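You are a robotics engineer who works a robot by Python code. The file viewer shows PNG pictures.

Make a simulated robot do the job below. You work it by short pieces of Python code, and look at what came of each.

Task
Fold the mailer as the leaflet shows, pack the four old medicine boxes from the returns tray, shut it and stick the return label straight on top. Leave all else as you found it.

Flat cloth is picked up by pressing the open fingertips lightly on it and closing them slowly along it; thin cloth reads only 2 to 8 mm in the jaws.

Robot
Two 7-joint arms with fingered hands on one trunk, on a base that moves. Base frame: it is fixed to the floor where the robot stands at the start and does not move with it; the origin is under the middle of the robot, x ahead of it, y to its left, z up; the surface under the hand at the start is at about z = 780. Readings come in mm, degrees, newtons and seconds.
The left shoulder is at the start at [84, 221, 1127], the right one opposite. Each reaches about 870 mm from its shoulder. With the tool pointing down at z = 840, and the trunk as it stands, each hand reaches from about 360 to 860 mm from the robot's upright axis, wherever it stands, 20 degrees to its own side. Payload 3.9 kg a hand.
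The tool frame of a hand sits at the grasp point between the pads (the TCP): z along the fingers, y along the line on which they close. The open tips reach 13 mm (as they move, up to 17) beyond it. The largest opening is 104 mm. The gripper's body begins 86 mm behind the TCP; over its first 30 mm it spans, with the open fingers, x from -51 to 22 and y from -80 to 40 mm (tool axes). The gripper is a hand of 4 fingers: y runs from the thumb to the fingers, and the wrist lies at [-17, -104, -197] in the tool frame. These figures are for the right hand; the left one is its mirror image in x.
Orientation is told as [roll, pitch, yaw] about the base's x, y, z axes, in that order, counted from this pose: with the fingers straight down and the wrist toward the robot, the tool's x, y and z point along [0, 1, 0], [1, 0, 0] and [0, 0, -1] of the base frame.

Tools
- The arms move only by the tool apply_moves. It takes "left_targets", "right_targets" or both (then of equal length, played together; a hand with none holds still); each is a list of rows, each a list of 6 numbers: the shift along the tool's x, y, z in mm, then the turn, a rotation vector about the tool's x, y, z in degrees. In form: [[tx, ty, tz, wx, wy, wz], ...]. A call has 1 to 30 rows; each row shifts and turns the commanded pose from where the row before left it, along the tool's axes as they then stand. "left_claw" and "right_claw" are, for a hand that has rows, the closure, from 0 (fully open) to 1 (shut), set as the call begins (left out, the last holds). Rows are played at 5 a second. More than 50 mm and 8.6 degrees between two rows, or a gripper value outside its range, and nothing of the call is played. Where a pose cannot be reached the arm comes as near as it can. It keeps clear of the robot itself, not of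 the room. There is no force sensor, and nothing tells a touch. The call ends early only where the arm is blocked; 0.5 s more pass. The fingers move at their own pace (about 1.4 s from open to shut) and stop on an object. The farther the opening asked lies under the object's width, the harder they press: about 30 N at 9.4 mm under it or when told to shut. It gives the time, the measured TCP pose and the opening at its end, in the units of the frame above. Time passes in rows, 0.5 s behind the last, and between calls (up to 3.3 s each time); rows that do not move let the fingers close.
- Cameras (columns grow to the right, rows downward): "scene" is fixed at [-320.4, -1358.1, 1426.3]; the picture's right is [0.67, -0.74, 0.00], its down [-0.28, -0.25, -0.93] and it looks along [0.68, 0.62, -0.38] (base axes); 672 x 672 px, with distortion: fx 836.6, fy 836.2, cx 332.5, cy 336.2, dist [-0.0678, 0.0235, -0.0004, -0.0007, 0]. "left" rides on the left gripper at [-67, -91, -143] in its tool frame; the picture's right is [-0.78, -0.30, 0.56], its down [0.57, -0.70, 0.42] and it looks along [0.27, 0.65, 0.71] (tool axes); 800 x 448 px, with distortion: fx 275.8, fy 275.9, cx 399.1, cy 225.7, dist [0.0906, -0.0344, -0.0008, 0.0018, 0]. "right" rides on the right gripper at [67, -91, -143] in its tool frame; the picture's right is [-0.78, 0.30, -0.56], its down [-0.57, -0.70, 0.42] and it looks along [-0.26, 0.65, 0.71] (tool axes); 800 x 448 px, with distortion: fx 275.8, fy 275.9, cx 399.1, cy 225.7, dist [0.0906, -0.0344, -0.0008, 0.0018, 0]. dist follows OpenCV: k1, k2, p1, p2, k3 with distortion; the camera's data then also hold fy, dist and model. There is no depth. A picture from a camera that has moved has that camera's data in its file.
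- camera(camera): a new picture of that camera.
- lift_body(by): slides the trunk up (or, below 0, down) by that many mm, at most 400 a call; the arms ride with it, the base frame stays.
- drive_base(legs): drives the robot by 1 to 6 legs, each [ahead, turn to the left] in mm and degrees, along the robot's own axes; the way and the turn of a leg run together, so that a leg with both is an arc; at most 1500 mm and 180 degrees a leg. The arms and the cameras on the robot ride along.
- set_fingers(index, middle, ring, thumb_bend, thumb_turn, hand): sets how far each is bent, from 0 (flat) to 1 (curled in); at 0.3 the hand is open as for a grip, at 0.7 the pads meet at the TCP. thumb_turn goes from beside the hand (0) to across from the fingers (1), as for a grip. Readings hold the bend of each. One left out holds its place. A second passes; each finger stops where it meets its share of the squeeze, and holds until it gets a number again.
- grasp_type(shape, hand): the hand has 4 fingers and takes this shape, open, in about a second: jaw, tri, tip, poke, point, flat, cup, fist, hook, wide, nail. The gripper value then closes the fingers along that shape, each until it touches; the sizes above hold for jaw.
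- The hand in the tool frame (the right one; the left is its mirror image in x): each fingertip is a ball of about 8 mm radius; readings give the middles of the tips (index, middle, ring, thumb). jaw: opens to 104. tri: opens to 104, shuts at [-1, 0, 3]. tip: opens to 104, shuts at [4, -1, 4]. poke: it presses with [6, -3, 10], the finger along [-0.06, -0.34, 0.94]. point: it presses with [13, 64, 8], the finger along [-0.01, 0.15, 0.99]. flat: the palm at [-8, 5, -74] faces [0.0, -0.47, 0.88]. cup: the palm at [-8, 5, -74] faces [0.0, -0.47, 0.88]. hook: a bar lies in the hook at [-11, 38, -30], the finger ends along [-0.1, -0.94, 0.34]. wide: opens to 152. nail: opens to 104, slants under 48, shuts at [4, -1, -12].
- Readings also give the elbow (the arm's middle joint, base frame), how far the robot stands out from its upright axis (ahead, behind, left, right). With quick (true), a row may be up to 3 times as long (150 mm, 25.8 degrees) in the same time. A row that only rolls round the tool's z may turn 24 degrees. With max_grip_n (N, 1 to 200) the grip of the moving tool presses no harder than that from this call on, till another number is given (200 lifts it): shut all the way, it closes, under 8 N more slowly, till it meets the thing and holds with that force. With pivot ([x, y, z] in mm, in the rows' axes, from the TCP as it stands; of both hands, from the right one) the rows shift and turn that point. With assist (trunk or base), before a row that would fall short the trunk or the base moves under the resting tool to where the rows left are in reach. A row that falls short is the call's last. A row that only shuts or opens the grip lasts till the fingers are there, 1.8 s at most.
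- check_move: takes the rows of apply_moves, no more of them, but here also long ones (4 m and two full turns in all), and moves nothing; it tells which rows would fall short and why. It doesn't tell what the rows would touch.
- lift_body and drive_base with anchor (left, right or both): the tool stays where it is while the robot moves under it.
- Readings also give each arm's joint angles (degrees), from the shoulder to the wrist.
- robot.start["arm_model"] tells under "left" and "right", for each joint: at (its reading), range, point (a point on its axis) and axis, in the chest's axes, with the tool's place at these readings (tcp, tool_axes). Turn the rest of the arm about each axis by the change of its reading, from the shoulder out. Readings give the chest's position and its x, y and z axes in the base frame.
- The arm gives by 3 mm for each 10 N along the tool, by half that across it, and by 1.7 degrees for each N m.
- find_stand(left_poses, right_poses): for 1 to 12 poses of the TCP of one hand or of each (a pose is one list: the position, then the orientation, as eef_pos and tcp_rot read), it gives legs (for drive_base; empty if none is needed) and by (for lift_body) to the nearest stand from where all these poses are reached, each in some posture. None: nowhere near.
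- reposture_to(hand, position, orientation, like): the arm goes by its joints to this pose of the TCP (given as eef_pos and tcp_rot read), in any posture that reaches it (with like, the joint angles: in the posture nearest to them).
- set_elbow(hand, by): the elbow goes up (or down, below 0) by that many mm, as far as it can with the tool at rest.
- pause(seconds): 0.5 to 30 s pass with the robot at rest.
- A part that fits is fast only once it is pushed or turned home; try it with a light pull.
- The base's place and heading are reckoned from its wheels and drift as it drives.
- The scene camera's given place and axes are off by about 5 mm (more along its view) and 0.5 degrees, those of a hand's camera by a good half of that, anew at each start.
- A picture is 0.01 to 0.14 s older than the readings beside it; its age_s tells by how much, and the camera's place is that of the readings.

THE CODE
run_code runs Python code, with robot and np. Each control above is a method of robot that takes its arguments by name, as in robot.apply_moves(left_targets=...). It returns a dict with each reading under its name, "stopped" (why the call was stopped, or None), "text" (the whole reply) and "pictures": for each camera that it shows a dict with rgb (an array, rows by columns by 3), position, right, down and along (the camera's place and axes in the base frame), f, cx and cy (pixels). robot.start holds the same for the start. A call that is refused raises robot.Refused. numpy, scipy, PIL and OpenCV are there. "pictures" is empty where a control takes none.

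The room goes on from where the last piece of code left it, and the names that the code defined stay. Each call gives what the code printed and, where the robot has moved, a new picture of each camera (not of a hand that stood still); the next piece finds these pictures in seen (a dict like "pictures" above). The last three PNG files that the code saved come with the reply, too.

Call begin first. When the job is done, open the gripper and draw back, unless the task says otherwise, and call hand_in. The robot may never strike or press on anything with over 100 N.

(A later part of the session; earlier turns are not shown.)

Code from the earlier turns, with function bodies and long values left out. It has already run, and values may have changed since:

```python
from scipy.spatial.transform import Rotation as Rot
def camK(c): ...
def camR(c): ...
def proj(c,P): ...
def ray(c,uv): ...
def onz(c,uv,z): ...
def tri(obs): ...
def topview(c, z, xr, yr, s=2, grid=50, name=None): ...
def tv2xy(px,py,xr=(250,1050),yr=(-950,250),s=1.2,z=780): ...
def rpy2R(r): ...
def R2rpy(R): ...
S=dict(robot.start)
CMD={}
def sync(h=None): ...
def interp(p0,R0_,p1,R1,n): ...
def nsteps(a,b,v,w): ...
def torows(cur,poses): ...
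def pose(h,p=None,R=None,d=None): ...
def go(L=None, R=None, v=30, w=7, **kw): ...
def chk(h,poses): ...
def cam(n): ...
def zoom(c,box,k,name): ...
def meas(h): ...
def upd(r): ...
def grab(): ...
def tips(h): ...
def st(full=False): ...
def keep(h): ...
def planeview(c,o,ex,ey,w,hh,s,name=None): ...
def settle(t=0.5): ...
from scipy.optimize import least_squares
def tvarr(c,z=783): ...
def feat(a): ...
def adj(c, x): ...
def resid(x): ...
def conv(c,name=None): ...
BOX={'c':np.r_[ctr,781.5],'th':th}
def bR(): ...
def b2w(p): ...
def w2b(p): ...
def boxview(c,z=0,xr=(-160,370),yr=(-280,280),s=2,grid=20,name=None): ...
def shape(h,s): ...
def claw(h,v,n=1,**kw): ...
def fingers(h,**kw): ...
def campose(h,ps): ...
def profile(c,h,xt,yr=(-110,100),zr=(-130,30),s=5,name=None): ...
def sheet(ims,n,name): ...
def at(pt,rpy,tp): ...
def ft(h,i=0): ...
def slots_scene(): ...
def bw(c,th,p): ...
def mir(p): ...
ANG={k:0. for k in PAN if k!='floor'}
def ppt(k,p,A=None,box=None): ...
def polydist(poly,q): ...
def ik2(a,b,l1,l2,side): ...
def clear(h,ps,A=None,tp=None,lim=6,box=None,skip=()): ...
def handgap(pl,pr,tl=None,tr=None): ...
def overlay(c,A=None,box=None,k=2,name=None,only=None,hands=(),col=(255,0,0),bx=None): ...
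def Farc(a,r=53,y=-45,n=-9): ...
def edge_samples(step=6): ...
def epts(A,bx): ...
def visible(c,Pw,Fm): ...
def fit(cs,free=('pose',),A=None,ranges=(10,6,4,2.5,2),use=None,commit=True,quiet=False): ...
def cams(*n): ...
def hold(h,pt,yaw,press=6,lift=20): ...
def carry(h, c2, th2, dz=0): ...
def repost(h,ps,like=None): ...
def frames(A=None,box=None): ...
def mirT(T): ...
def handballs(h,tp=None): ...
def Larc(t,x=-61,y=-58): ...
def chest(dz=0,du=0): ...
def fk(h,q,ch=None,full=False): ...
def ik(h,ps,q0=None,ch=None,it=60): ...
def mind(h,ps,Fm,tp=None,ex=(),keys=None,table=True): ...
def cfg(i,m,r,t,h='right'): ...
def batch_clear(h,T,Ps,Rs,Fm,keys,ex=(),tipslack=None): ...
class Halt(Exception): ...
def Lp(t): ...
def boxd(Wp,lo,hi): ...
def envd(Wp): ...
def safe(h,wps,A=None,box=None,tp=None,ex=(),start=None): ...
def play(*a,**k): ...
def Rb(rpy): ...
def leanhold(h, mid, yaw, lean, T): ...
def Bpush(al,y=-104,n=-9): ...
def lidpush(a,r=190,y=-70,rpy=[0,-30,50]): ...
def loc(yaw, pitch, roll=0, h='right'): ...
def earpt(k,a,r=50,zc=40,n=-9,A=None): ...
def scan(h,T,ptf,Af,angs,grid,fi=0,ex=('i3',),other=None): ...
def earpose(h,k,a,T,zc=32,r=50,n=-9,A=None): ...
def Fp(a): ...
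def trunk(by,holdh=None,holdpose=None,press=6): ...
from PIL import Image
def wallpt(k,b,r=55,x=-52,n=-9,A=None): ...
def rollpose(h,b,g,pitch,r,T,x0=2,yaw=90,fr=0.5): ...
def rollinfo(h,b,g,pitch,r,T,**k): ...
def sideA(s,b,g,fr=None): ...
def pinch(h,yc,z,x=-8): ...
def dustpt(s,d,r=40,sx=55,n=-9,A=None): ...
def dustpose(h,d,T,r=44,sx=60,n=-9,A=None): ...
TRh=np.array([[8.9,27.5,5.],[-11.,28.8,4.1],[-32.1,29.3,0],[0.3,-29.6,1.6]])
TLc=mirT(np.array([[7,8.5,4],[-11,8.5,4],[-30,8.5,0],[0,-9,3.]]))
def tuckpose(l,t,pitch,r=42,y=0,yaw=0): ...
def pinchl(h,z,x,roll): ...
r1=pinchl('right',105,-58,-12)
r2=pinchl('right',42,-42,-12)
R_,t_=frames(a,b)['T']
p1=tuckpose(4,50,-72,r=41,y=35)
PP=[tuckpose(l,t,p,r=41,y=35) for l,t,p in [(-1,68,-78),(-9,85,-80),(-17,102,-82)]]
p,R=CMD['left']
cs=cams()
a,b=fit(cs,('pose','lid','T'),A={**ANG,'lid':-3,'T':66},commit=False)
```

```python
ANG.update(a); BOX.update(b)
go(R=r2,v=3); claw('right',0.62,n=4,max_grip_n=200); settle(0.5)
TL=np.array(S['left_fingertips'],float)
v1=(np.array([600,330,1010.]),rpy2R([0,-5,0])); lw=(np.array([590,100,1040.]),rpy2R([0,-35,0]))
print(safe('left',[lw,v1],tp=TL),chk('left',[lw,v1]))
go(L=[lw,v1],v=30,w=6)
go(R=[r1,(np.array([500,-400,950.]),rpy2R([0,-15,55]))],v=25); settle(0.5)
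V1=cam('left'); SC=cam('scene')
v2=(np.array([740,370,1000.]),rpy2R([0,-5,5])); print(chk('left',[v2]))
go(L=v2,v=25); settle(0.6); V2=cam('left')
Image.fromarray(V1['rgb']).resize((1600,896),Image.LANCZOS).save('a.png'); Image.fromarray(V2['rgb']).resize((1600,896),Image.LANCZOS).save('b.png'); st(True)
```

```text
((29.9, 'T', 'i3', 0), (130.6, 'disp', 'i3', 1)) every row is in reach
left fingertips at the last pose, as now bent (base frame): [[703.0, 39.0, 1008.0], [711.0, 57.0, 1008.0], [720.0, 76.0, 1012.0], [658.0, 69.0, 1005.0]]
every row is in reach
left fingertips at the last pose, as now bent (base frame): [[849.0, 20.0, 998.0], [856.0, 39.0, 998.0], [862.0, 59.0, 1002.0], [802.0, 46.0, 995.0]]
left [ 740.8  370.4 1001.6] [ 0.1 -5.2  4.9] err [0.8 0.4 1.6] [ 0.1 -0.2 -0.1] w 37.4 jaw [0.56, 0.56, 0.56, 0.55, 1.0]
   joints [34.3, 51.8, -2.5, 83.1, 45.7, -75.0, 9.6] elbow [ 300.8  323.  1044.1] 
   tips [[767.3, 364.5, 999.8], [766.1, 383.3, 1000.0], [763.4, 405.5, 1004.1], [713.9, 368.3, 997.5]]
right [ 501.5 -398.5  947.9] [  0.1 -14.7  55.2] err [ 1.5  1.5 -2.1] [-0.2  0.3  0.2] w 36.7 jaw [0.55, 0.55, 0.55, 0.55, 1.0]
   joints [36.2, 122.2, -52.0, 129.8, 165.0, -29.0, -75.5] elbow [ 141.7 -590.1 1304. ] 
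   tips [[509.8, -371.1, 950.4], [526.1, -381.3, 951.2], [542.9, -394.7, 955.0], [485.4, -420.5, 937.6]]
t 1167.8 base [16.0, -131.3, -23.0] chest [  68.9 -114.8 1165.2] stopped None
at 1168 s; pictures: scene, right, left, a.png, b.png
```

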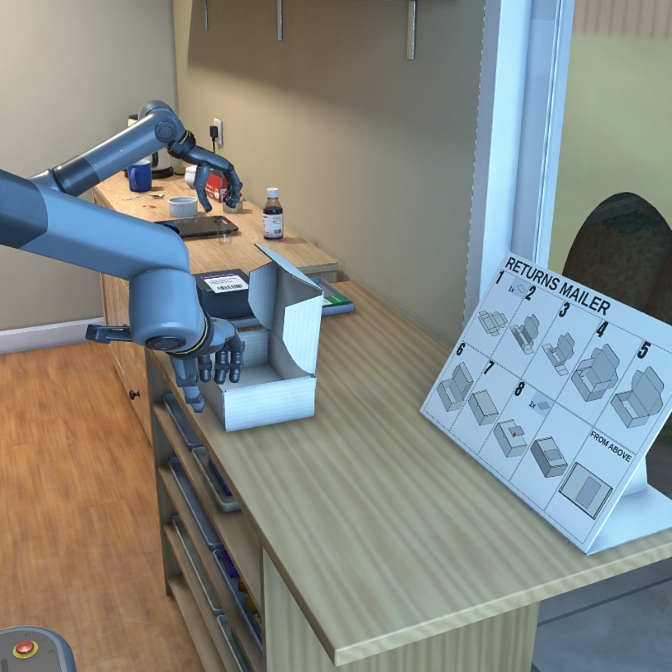

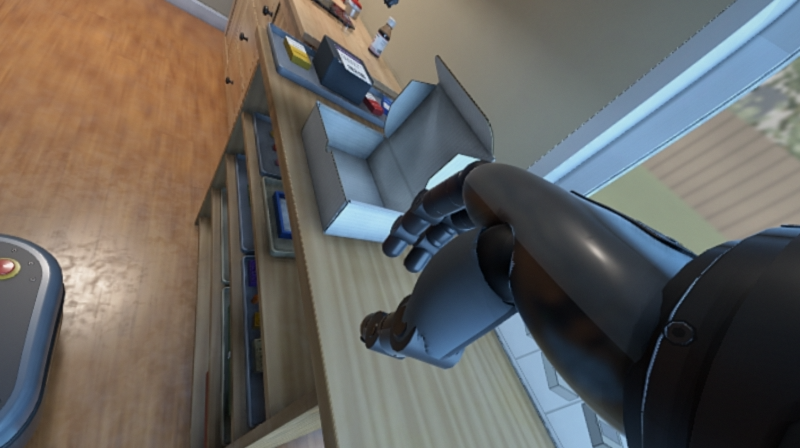

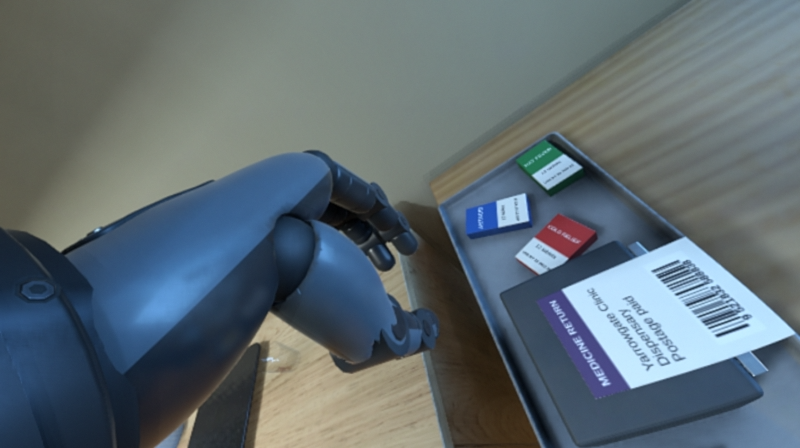

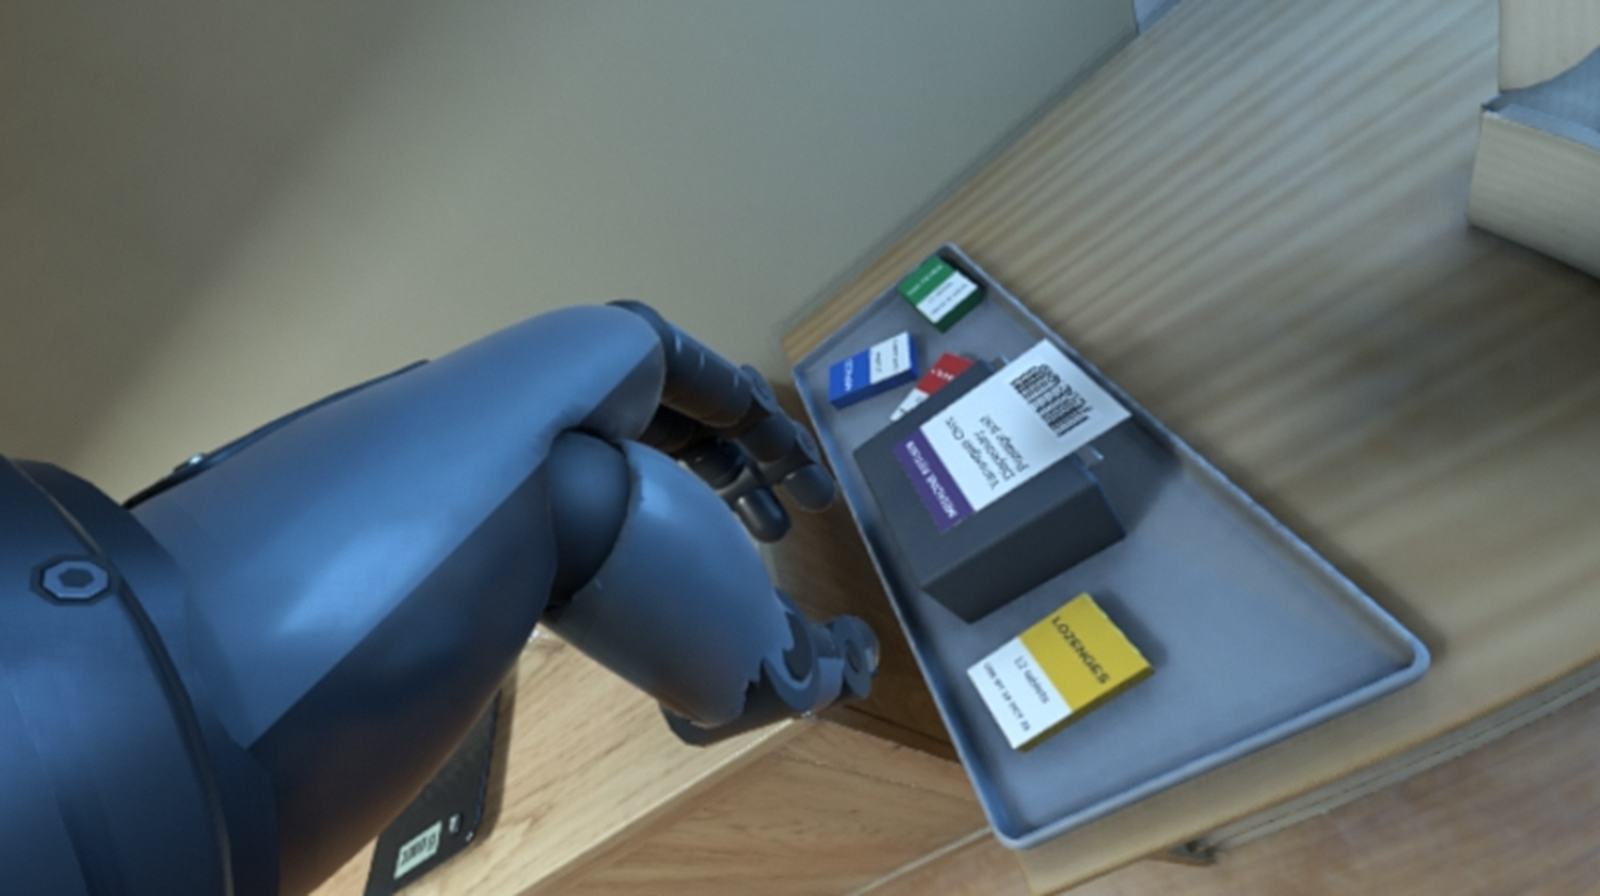

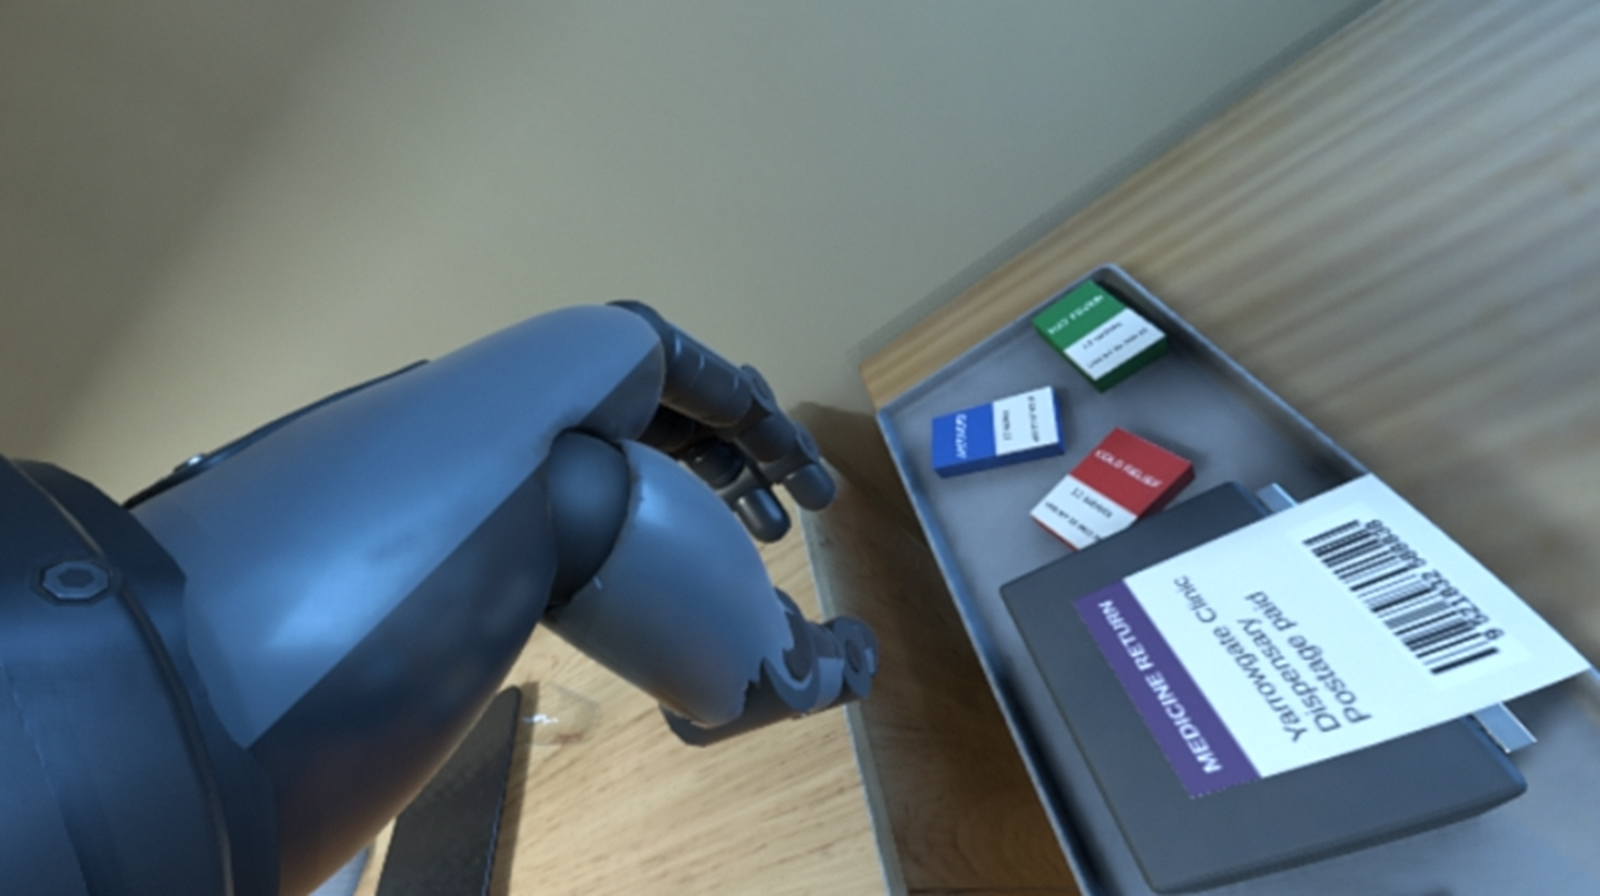

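```python
v3=(np.array([810,335,965.]),rpy2R([0,-5,5])); print(chk('left',[v3]))
go(L=v3,v=20); settle(0.6); V3=cam('left')
def gzoom(c,box,k,name,step=10):
    im=Image.fromarray(c['rgb']).crop(box).resize(((box[2]-box[0])*k,(box[3]-box[1])*k),Image.LANCZOS); im.save(name); return im
gzoom(V3,(440,120,700,340),6,'a.png'); gzoom(V2,(450,120,620,290),8,'b.png'); gzoom(V1,(470,280,600,390),10,'c.png')
```

```text
every row is in reach
left fingertips at the last pose, as now bent (base frame): [[899.0, -40.0, 963.0], [905.0, -22.0, 963.0], [912.0, -2.0, 967.0], [852.0, -15.0, 961.0]]
at 1170 s; pictures: scene, left, a.png, b.png, c.png
```

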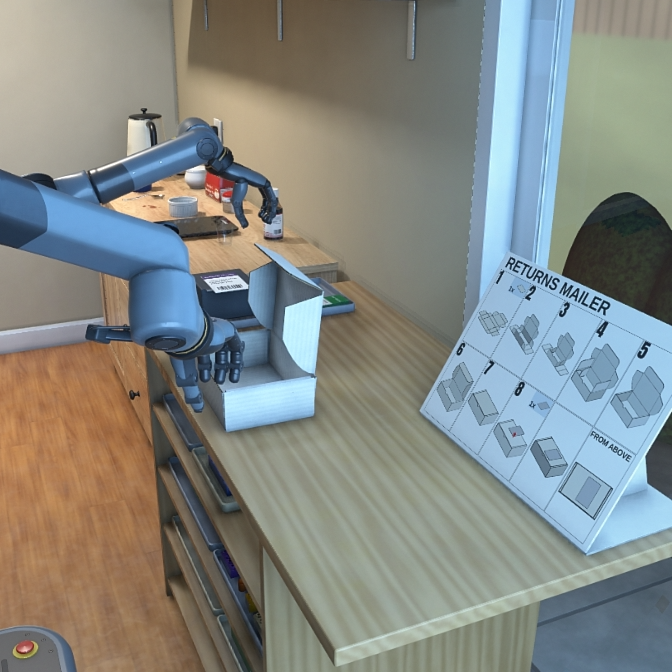

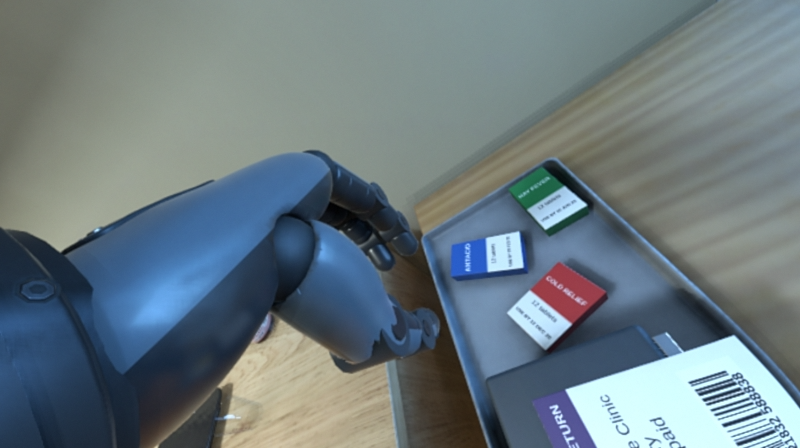

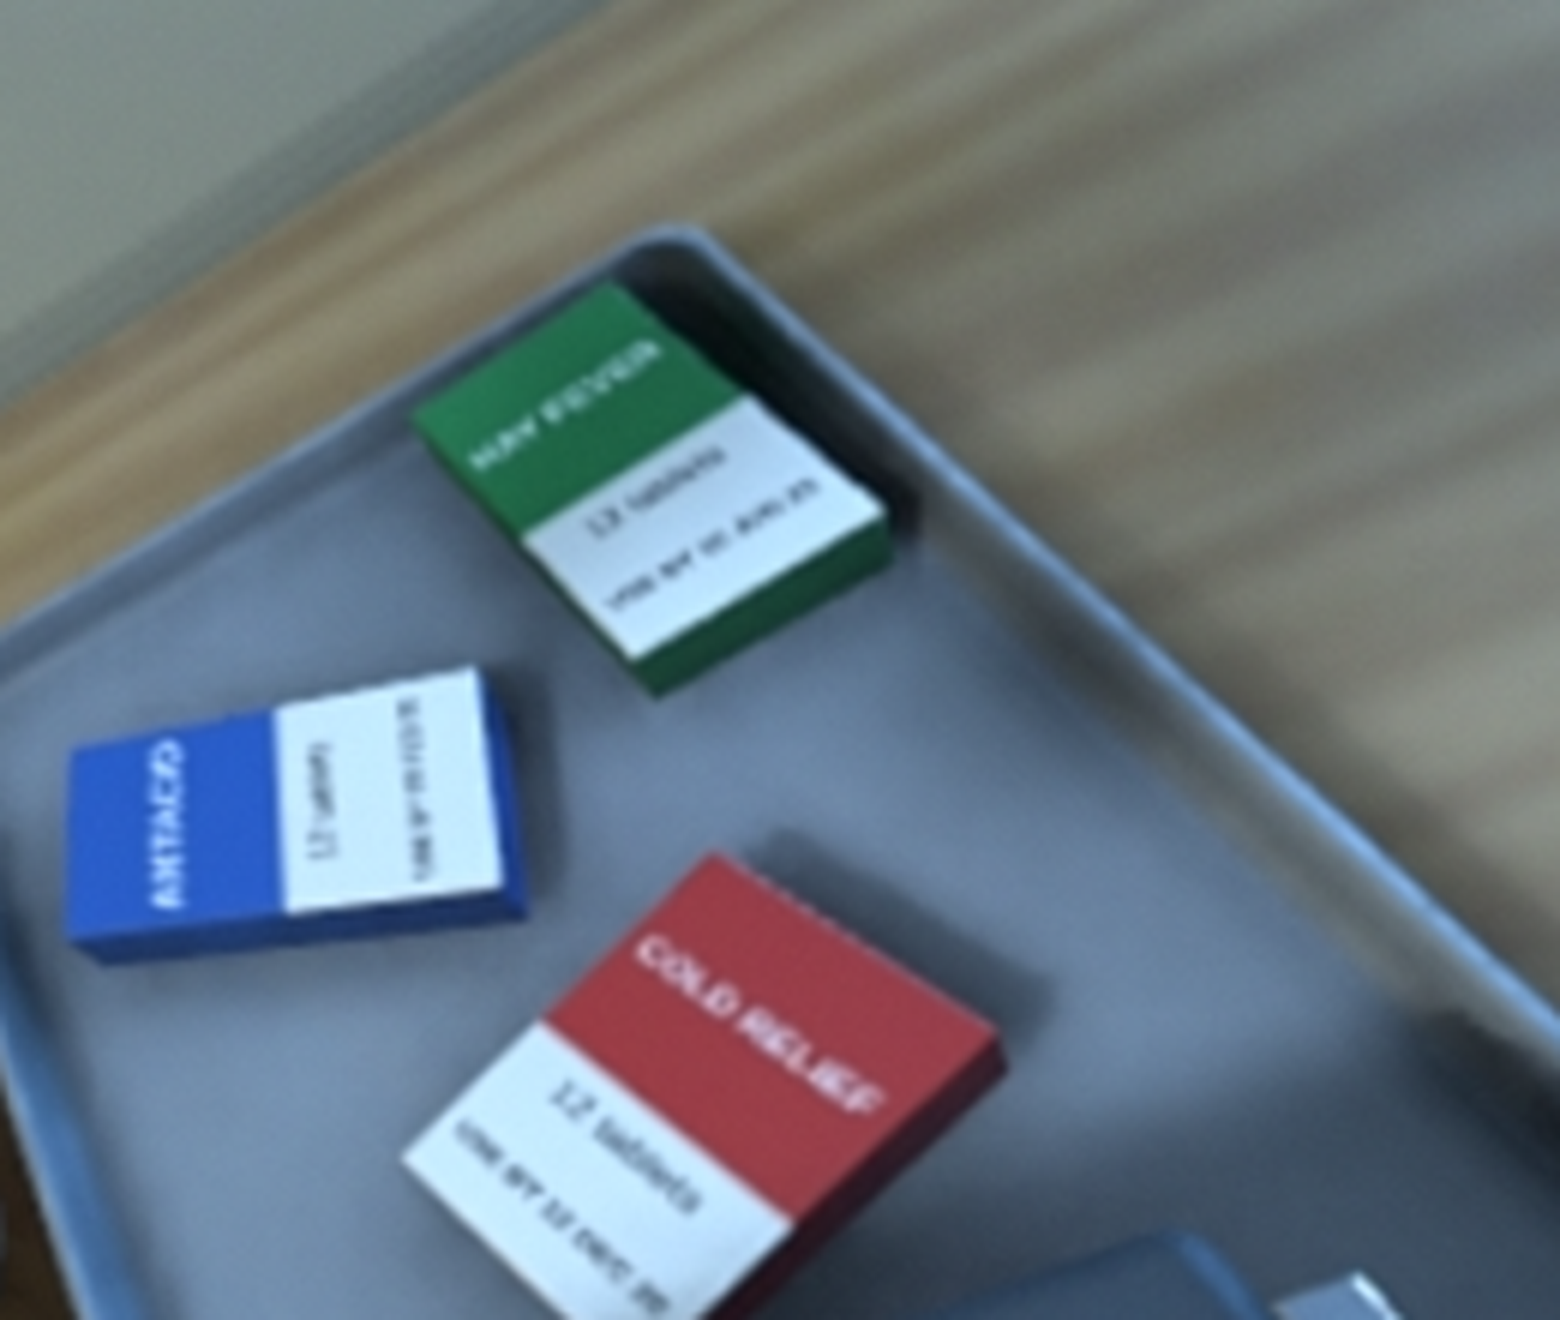

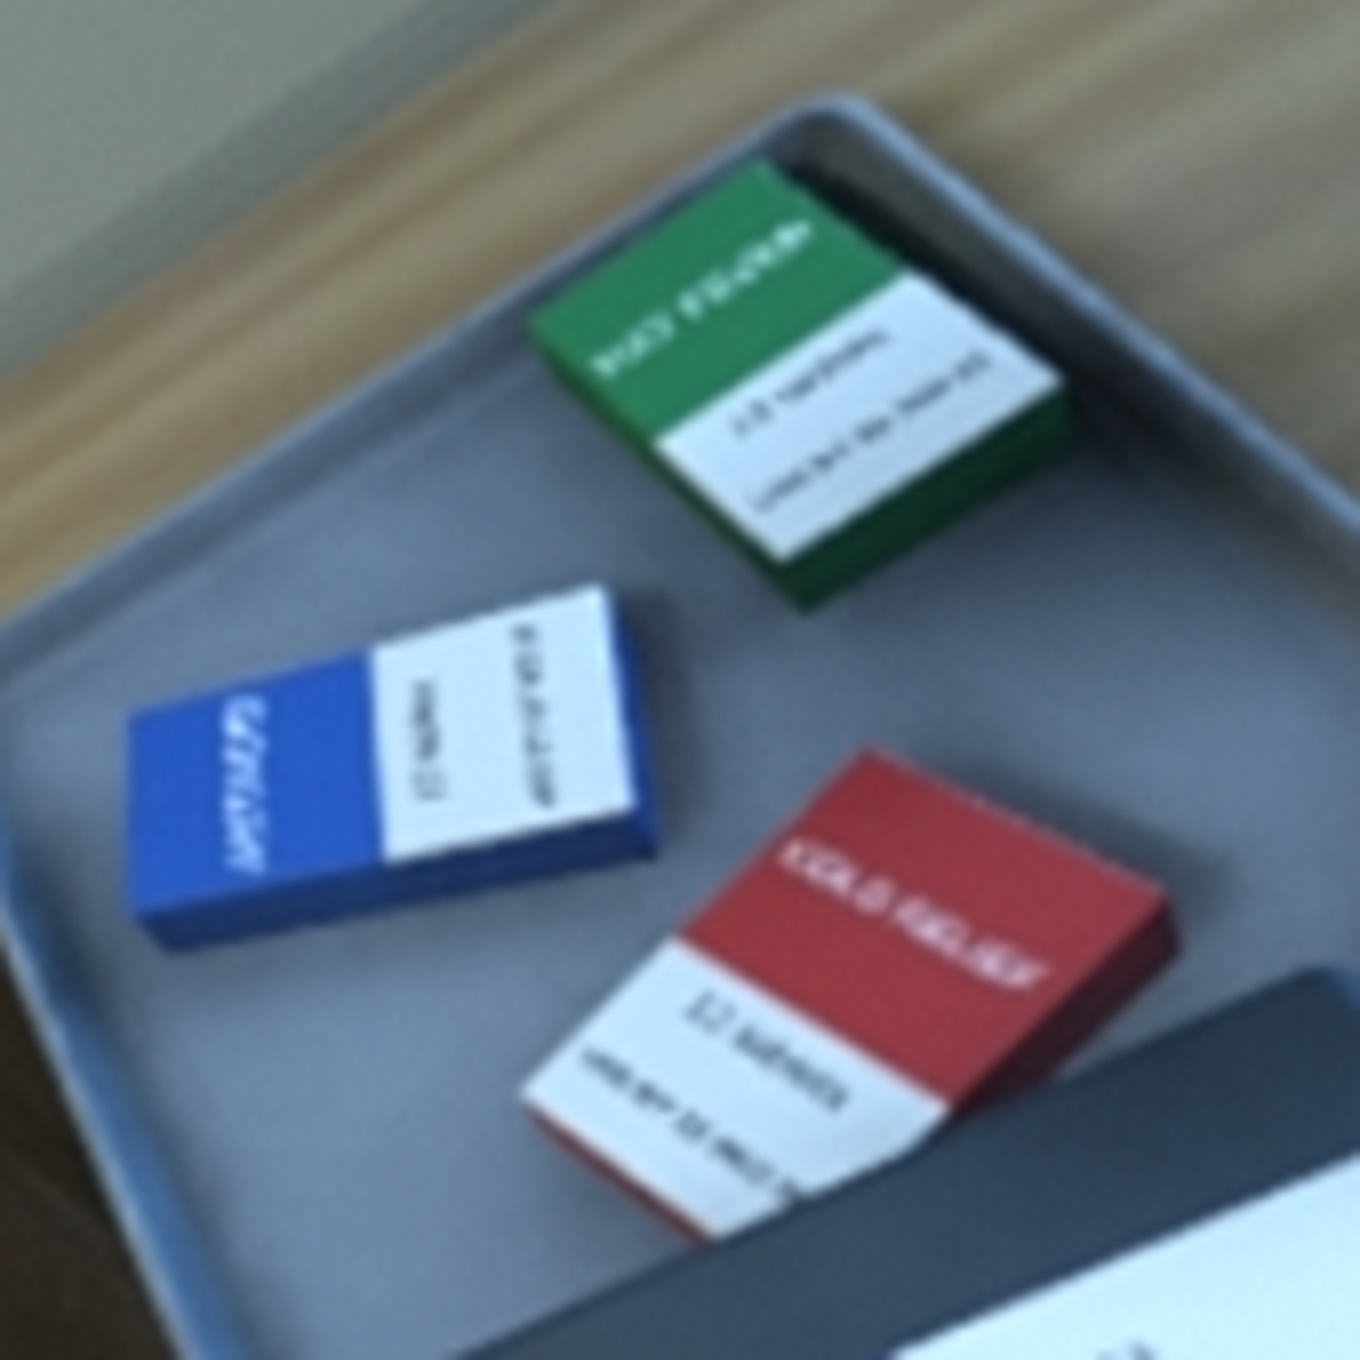

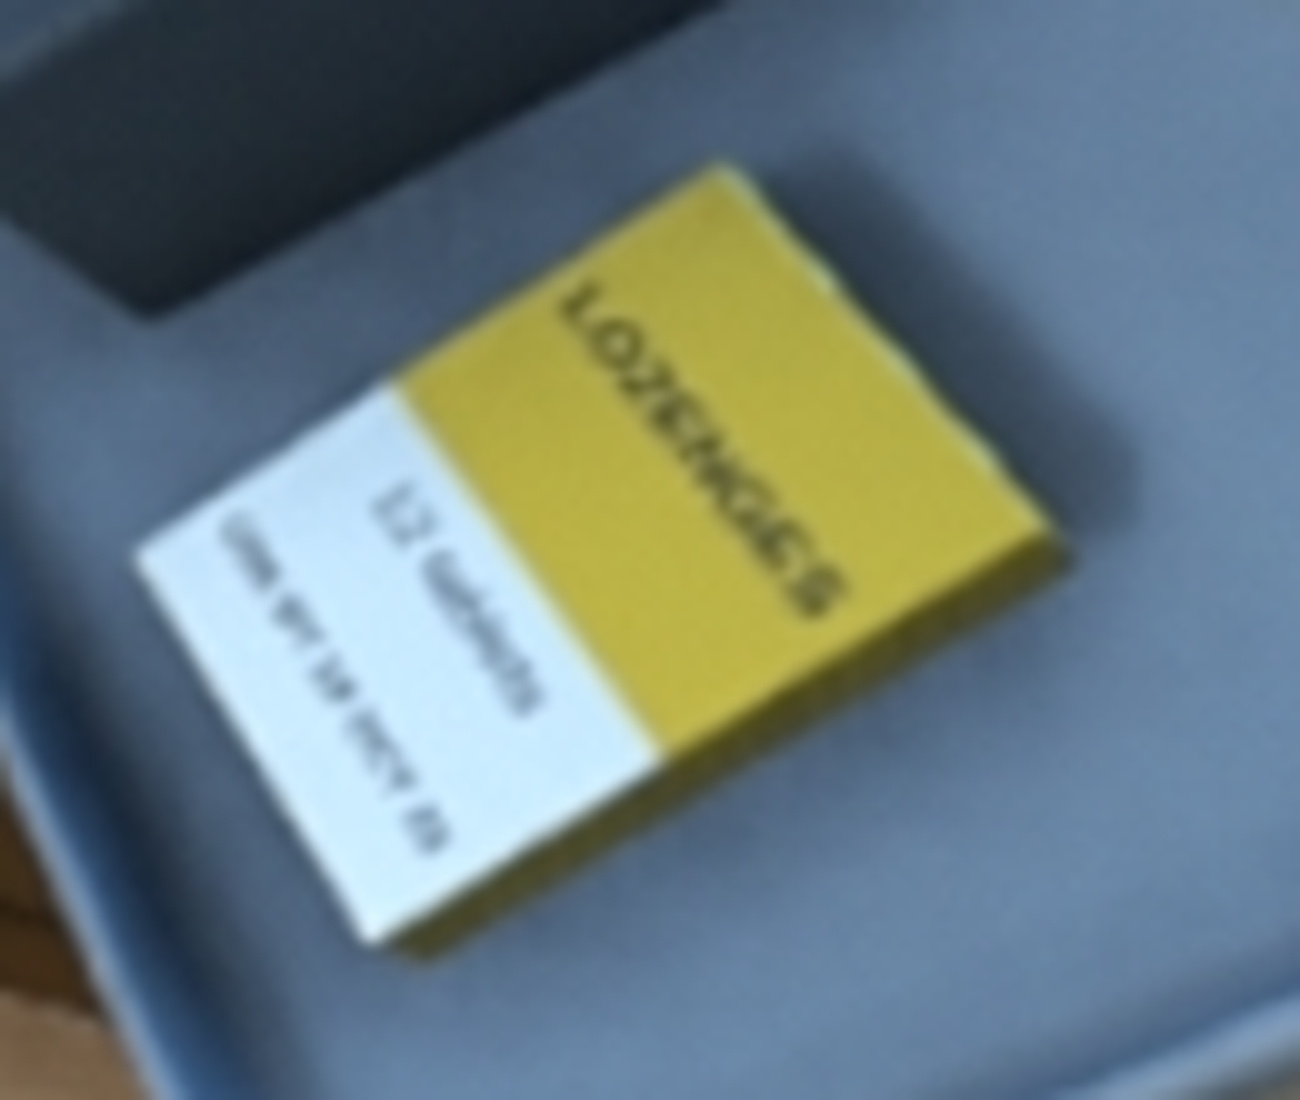

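```python
def U(o,k): return lambda x,y:(o[0]+x/k-0.5,o[1]+y/k-0.5)
u3,u2,u1=U((440,120),6),U((450,120),8),U((470,280),10); f1=U((0,0),2)
OB={'green':[(V3,u3,{'A':(410,415),'B':(612,280),'C':(885,510),'D':(632,660),'c':(892,562),'d':(655,700)}),(V2,u2,{'A':(525,322),'B':(760,155),'C':(1063,380),'D':(782,560),'c':(1075,438),'d':(805,612)})],
'blue':[(V3,u3,{'A':(72,750),'B':(476,665),'C':(503,885),'D':(68,938),'c':(527,918),'d':(105,966)}),(V2,u2,{'A':(128,715),'B':(602,583),'C':(635,803),'D':(132,912),'c':(658,855),'d':(175,953)}),(V1,f1,{'A':(829,365),'B':(908,332),'C':(912,368),'D':(829,400)})],
'red':[(V3,u3,{'A':(715,850),'B':(997,1030),'D':(402,1160),'b':(1008,1068)}),(V2,u2,{'A':(866,745),'B':(1167,890),'D':(520,1097),'b':(1183,945)})],
'yellow':[(V1,u1,{'A':(722,160),'B':(1052,525),'C':(370,945),'D':(130,555),'b':(1080,570),'c':(422,968)})]}
SG={'A':(1,1),'B':(1,-1),'C':(-1,-1),'D':(-1,1)}
def corner(x,k,z0=783):
    c,s=np.cos(np.radians(x[2])),np.sin(np.radians(x[2])); a,b_=SG[k.upper()]
    return np.array([x[0]+c*a*x[3]/2-s*b_*x[4]/2,x[1]+s*a*x[3]/2+c*b_*x[4]/2,z0+(x[5] if k.isupper() else 0)])
MED={}
for n,obs in OB.items():
    c,u,d=obs[0]; A_,B_,D_=[np.ravel(onz(c,u(*d[k]),803)) for k in 'ABD']
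    x0=[*((B_+D_)/2)[:2],np.degrees(np.arctan2(*(A_-D_)[1::-1])),np.linalg.norm(A_-D_),np.linalg.norm(A_-B_),20,783]
    f=lambda x:np.r_[np.concatenate([proj(c,corner(x,k,x[6]))-u(*p) for c,u,d in obs for k,p in d.items()]),(x[6]-783)*0.5]
    so=least_squares(f,x0); MED[n]=so.x; print(n,so.x.round(1),np.abs(so.fun).max().round(2))
# label, dispenser, tray
print('label',[tri([(V1,f1(*p)),(V2,f1(*q))]) for p,q in [((893,447),(1074,602)),((941,533),(1198,797)),((1047,339),(1369,474)),((1131,414),(1592,667))]])
print('disp',[tri([(V1,f1(*p)),(V2,f1(*q))]) for p,q in [((853,450),(1001,587)),((921,587),(1153,893)),((1099,484),(1526,786))]])
print('peel',tri([(V1,f1(1104,456)),(V2,f1(1536,741))]))
print('tray',tri([(V1,f1(948,244)),(V2,f1(1108,265)),(V3,u3(680,225))]),tri([(V1,f1(793,366)),(V2,f1(879,411))]))
topview(V3,801,(760,1040),(150,400),s=4,grid=20,name='a.png'); topview(V1,801,(530,810),(150,400),s=4,grid=20,name='b.png')
```

```text
green [938.4 224.3   4.6  76.9  45.   16.1 783.5] 0.92
blue [905.2 313.8 -20.9  44.6  84.3  17.1 783.7] 1.0
red [825.2 277.2 -68.7  72.9  44.3  16.9 783.4] 0.42
yellow [608.7 314.3 -84.6  81.2  45.1  16.8 783. ] 0.31
label [(array([751.1, 318.5, 860.8]), [0.2, 0.2]), (array([675.8, 317.1, 861.7]), [1.3, 1.3]), (array([754.2, 205.5, 858.1]), [0.2, 0.2]), (array([677.6, 205.2, 860.7]), [0.2, 0.2])]
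disp [(array([771. , 344.5, 860.3]), [0.3, 0.3]), (array([655.6, 344.2, 857.9]), [0.4, 0.4]), (array([657.2, 237.5, 853.6]), [0.4, 0.4])]
peel (array([666.2, 228.1, 858.3]), [0.4, 0.4])
tray (array([983.6, 189.6, 797.1]), [0.7, 0.1, 0.8]) (array([974.1, 380.2, 806.5]), [0.2, 0.2])
at 1170 s; pictures: a.png, b.png
```

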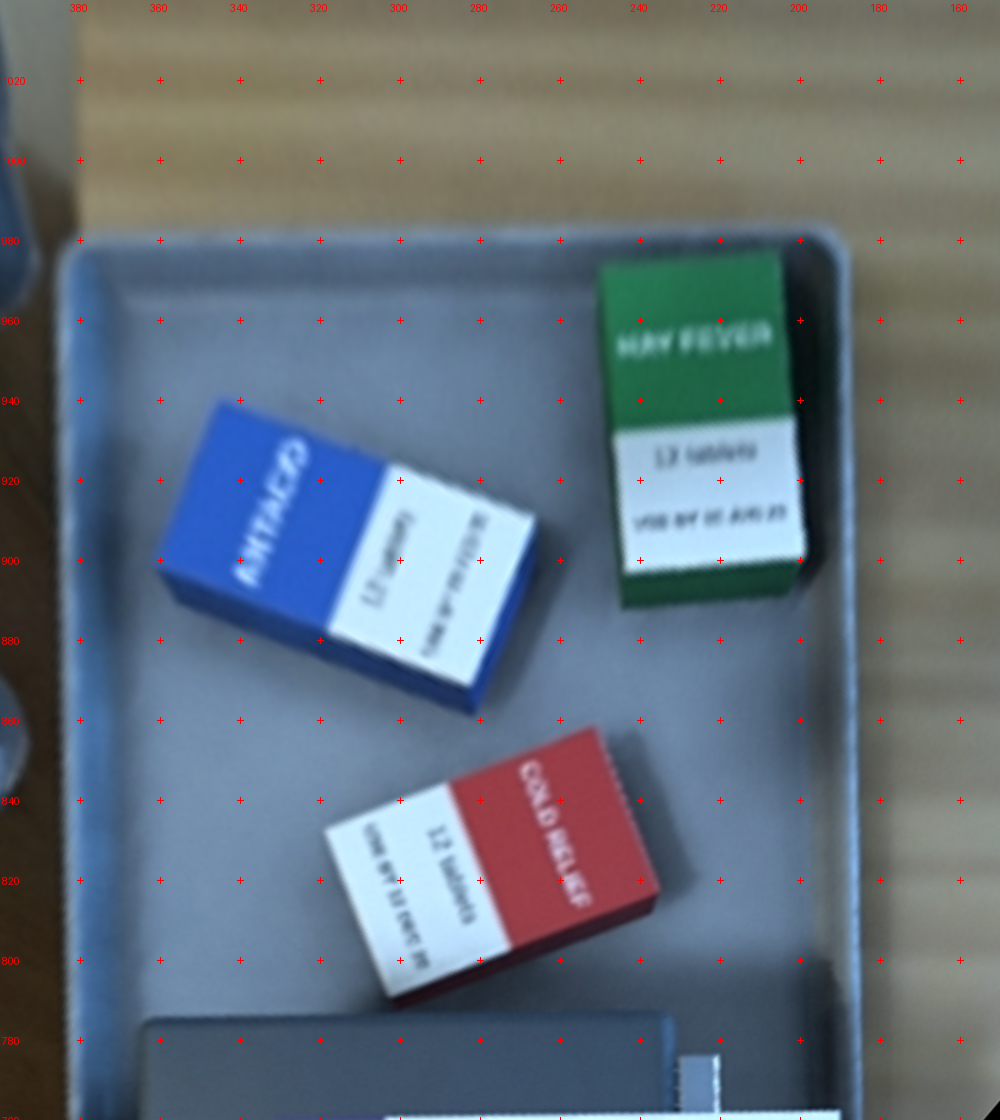

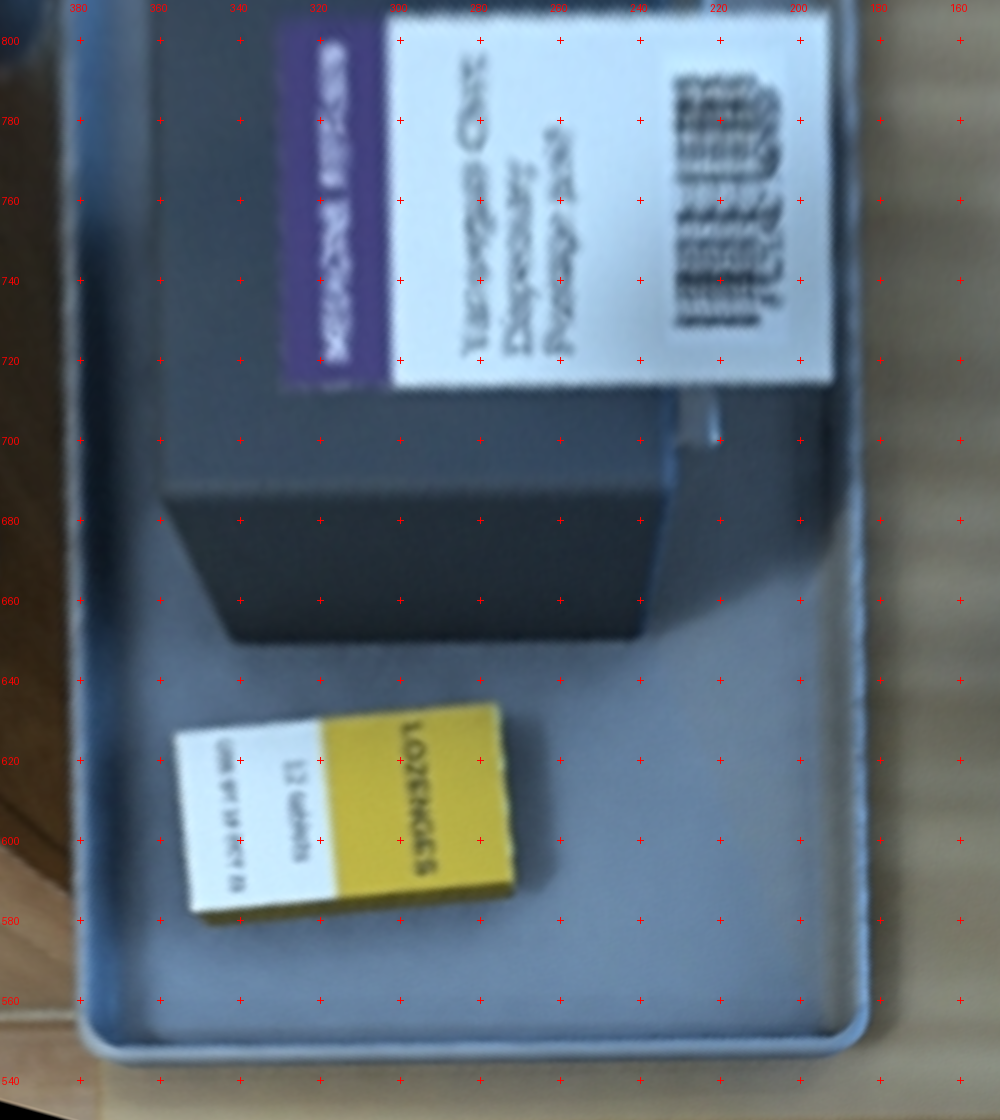

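```python
print({k:v for k,v in S.items() if 'stand' in k or 'out' in k or 'base' in k})
go(L=(np.array([560,200,1000.]),rpy2R([0,5,-50])),v=30); settle(0.6)
cl=cam('left'); cr=cam('right')
topview(cr,0,(-100,700),(-700,500),s=1,grid=100,name='a.png'); topview(cl,0,(-100,700),(-700,500),s=1,grid=100,name='b.png')
```

```text
{'stands out': [812.0, 243.0, 486.0, 554.0], "right joints allow a turn about the tool's z of": [40.0, -170.0], "left joints allow a turn about the tool's z of": [40.0, -80.0], 'left hand out of reach, approached as far as the arm can': 'row 6 (row 6: joint 4 at its end (1 is at the shoulder); short by 23.0 mm and 0.0 degrees)'}
at 1173 s; pictures: scene, left, a.png, b.png
```

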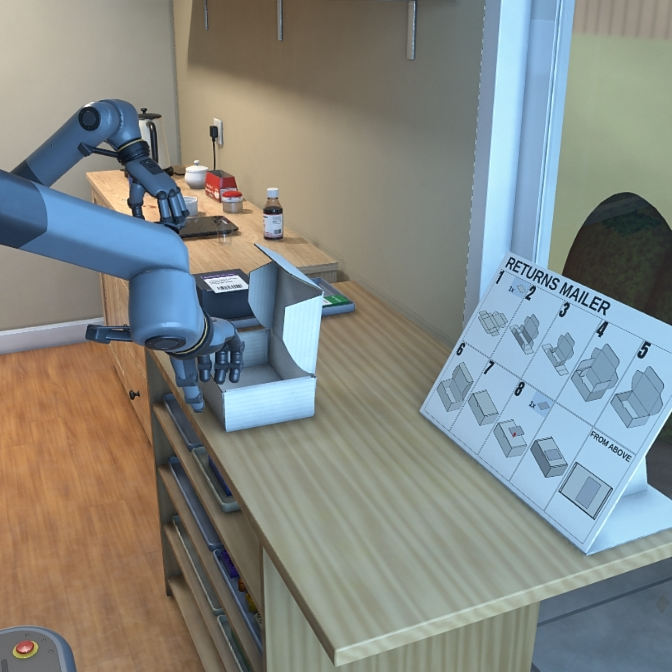

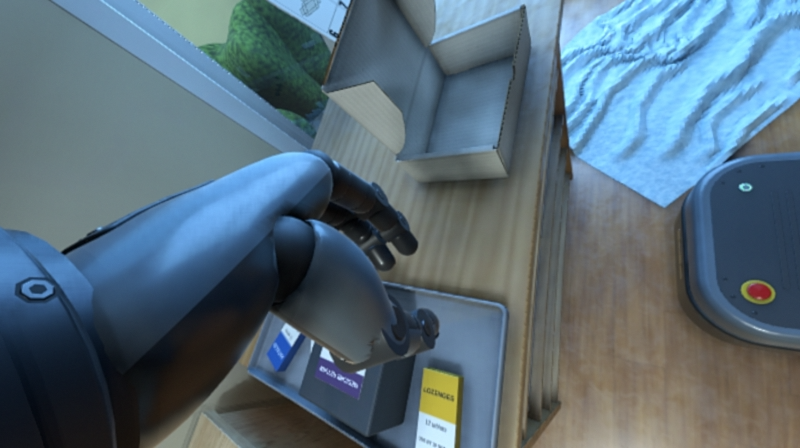

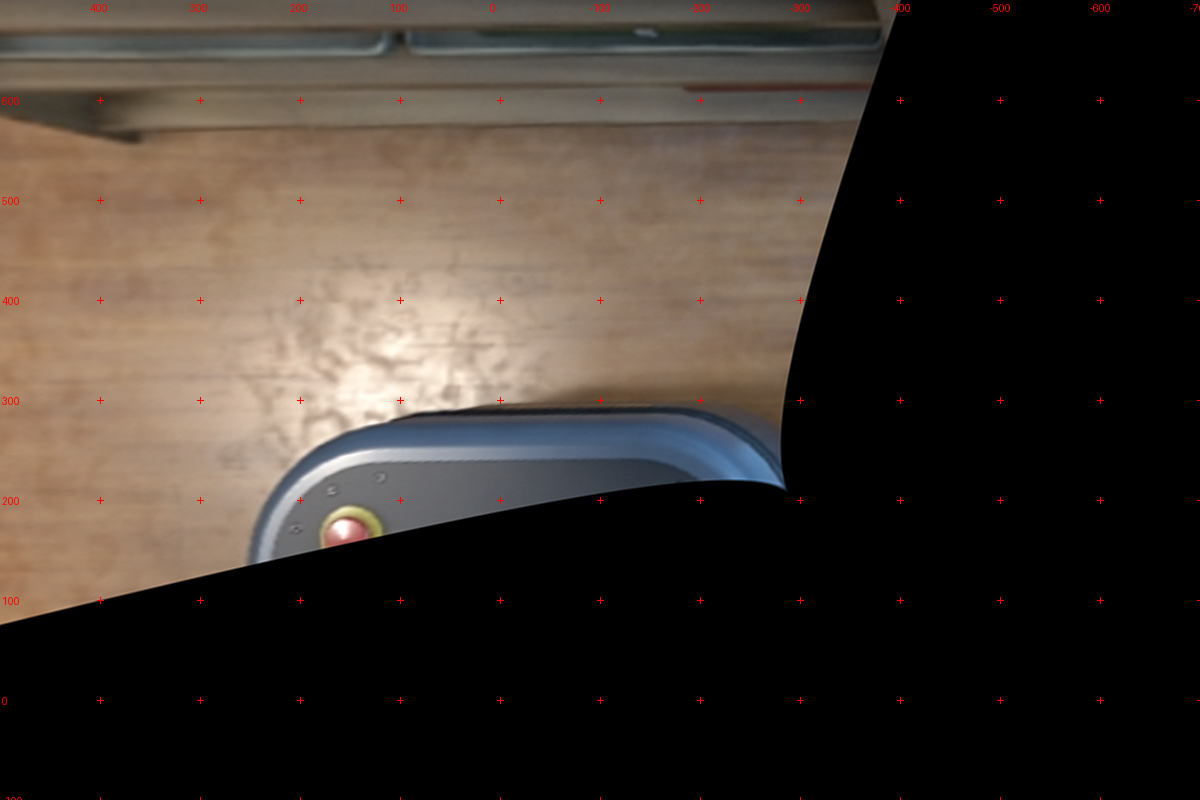

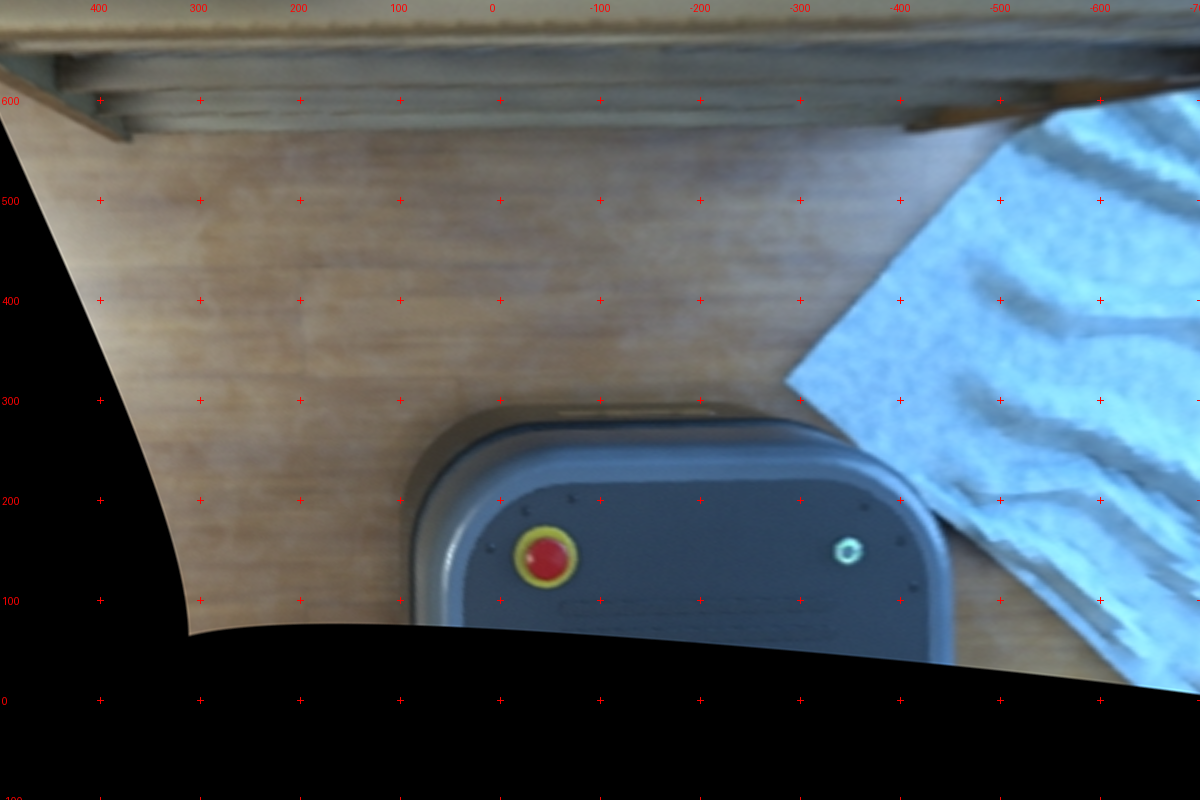

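```python
OBST={'disp':([655,237,780],[772,346,861]),'label':([675,204,856],[755,320,863]),'rimL':([546,374,780],[985,385,801]),'rimR':([546,183,780],[985,192,801]),'rimF':([545,183,780],[552,385,801]),'rimB':([978,183,780],[986,385,801]),'trayfloor':([546,183,770],[985,385,783]),'side':([540,400,0],[1100,1500,852]),'wall':([1050,-2000,0],[1300,2000,3000])}
def obd(h,ps,T,lim=12,skip=()):
    C,N=handballs(h,T); Wp=ps[0]+C[:,:3]@ps[1].T; out={}
    for k,(lo,hi) in OBST.items():
        d=boxd(Wp,lo,hi)-C[:,3]
        if d.min()<lim and k not in skip: out[k]=(N[d.argmin()],round(float(d.min()),1))
    for k,x in MED.items():
        if k in skip: continue
        Rz=Rot.from_euler('z',x[2],degrees=True).as_matrix(); q=(Wp-[x[0],x[1],x[6]])@Rz
        d=boxd(q,[-x[3]/2,-x[4]/2,0],[x[3]/2,x[4]/2,x[5]])-C[:,3]
        if d.min()<lim: out[k]=(N[d.argmin()],round(float(d.min()),1))
    return out
shape('left','tri'); claw('left',0.05,n=4); settle(0.5); TL=np.array(S['left_fingertips'],float); print(TL)
x=MED['yellow']; Ry=rpy2R([0,0,x[2]])
def gpose(x,yaw,along=0,side=0,z=798.5): 
    R=rpy2R([0,0,yaw]); return (np.array([x[0],x[1],z])+R[:,1]*along+R[:,0]*side,R)
for al,z in ((0,798.5),(9,806),(9,798.5)):
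    print(al,z,obd('left',gpose(x,x[2],al,-2,z),TL))
g0=gpose(x,x[2],9,-2,900); print(chk('left',[g0,gpose(x,x[2],9,-2)]))
```

```text
[[-11.8  57.8   3. ]
 [ 10.9  57.6   4. ]
 [ 29.8  -6.5 -55.1]
 [ -0.8 -57.2   1.9]]
0 798.5 {'disp': ('r1', 3.7), 'rimL': ('t3', -4.9), 'trayfloor': ('m3', 3.5), 'yellow': ('i2', 6.4)}
9 806 {'disp': ('r1', 3.3), 'rimL': ('t3', 4.4), 'trayfloor': ('m3', 11.0), 'yellow': ('t3', 0.7)}
9 798.5 {'disp': ('r1', 2.9), 'rimL': ('t3', 4.0), 'trayfloor': ('m3', 3.5), 'yellow': ('t3', -2.1)}
every row is in reach
left fingertips at the last pose, as now bent (base frame): [[650.0, -19.0, 796.0], [672.0, -27.0, 795.0], [711.0, 29.0, 853.0], [698.0, 87.0, 797.0]]
at 1176 s; pictures: scene, left
```

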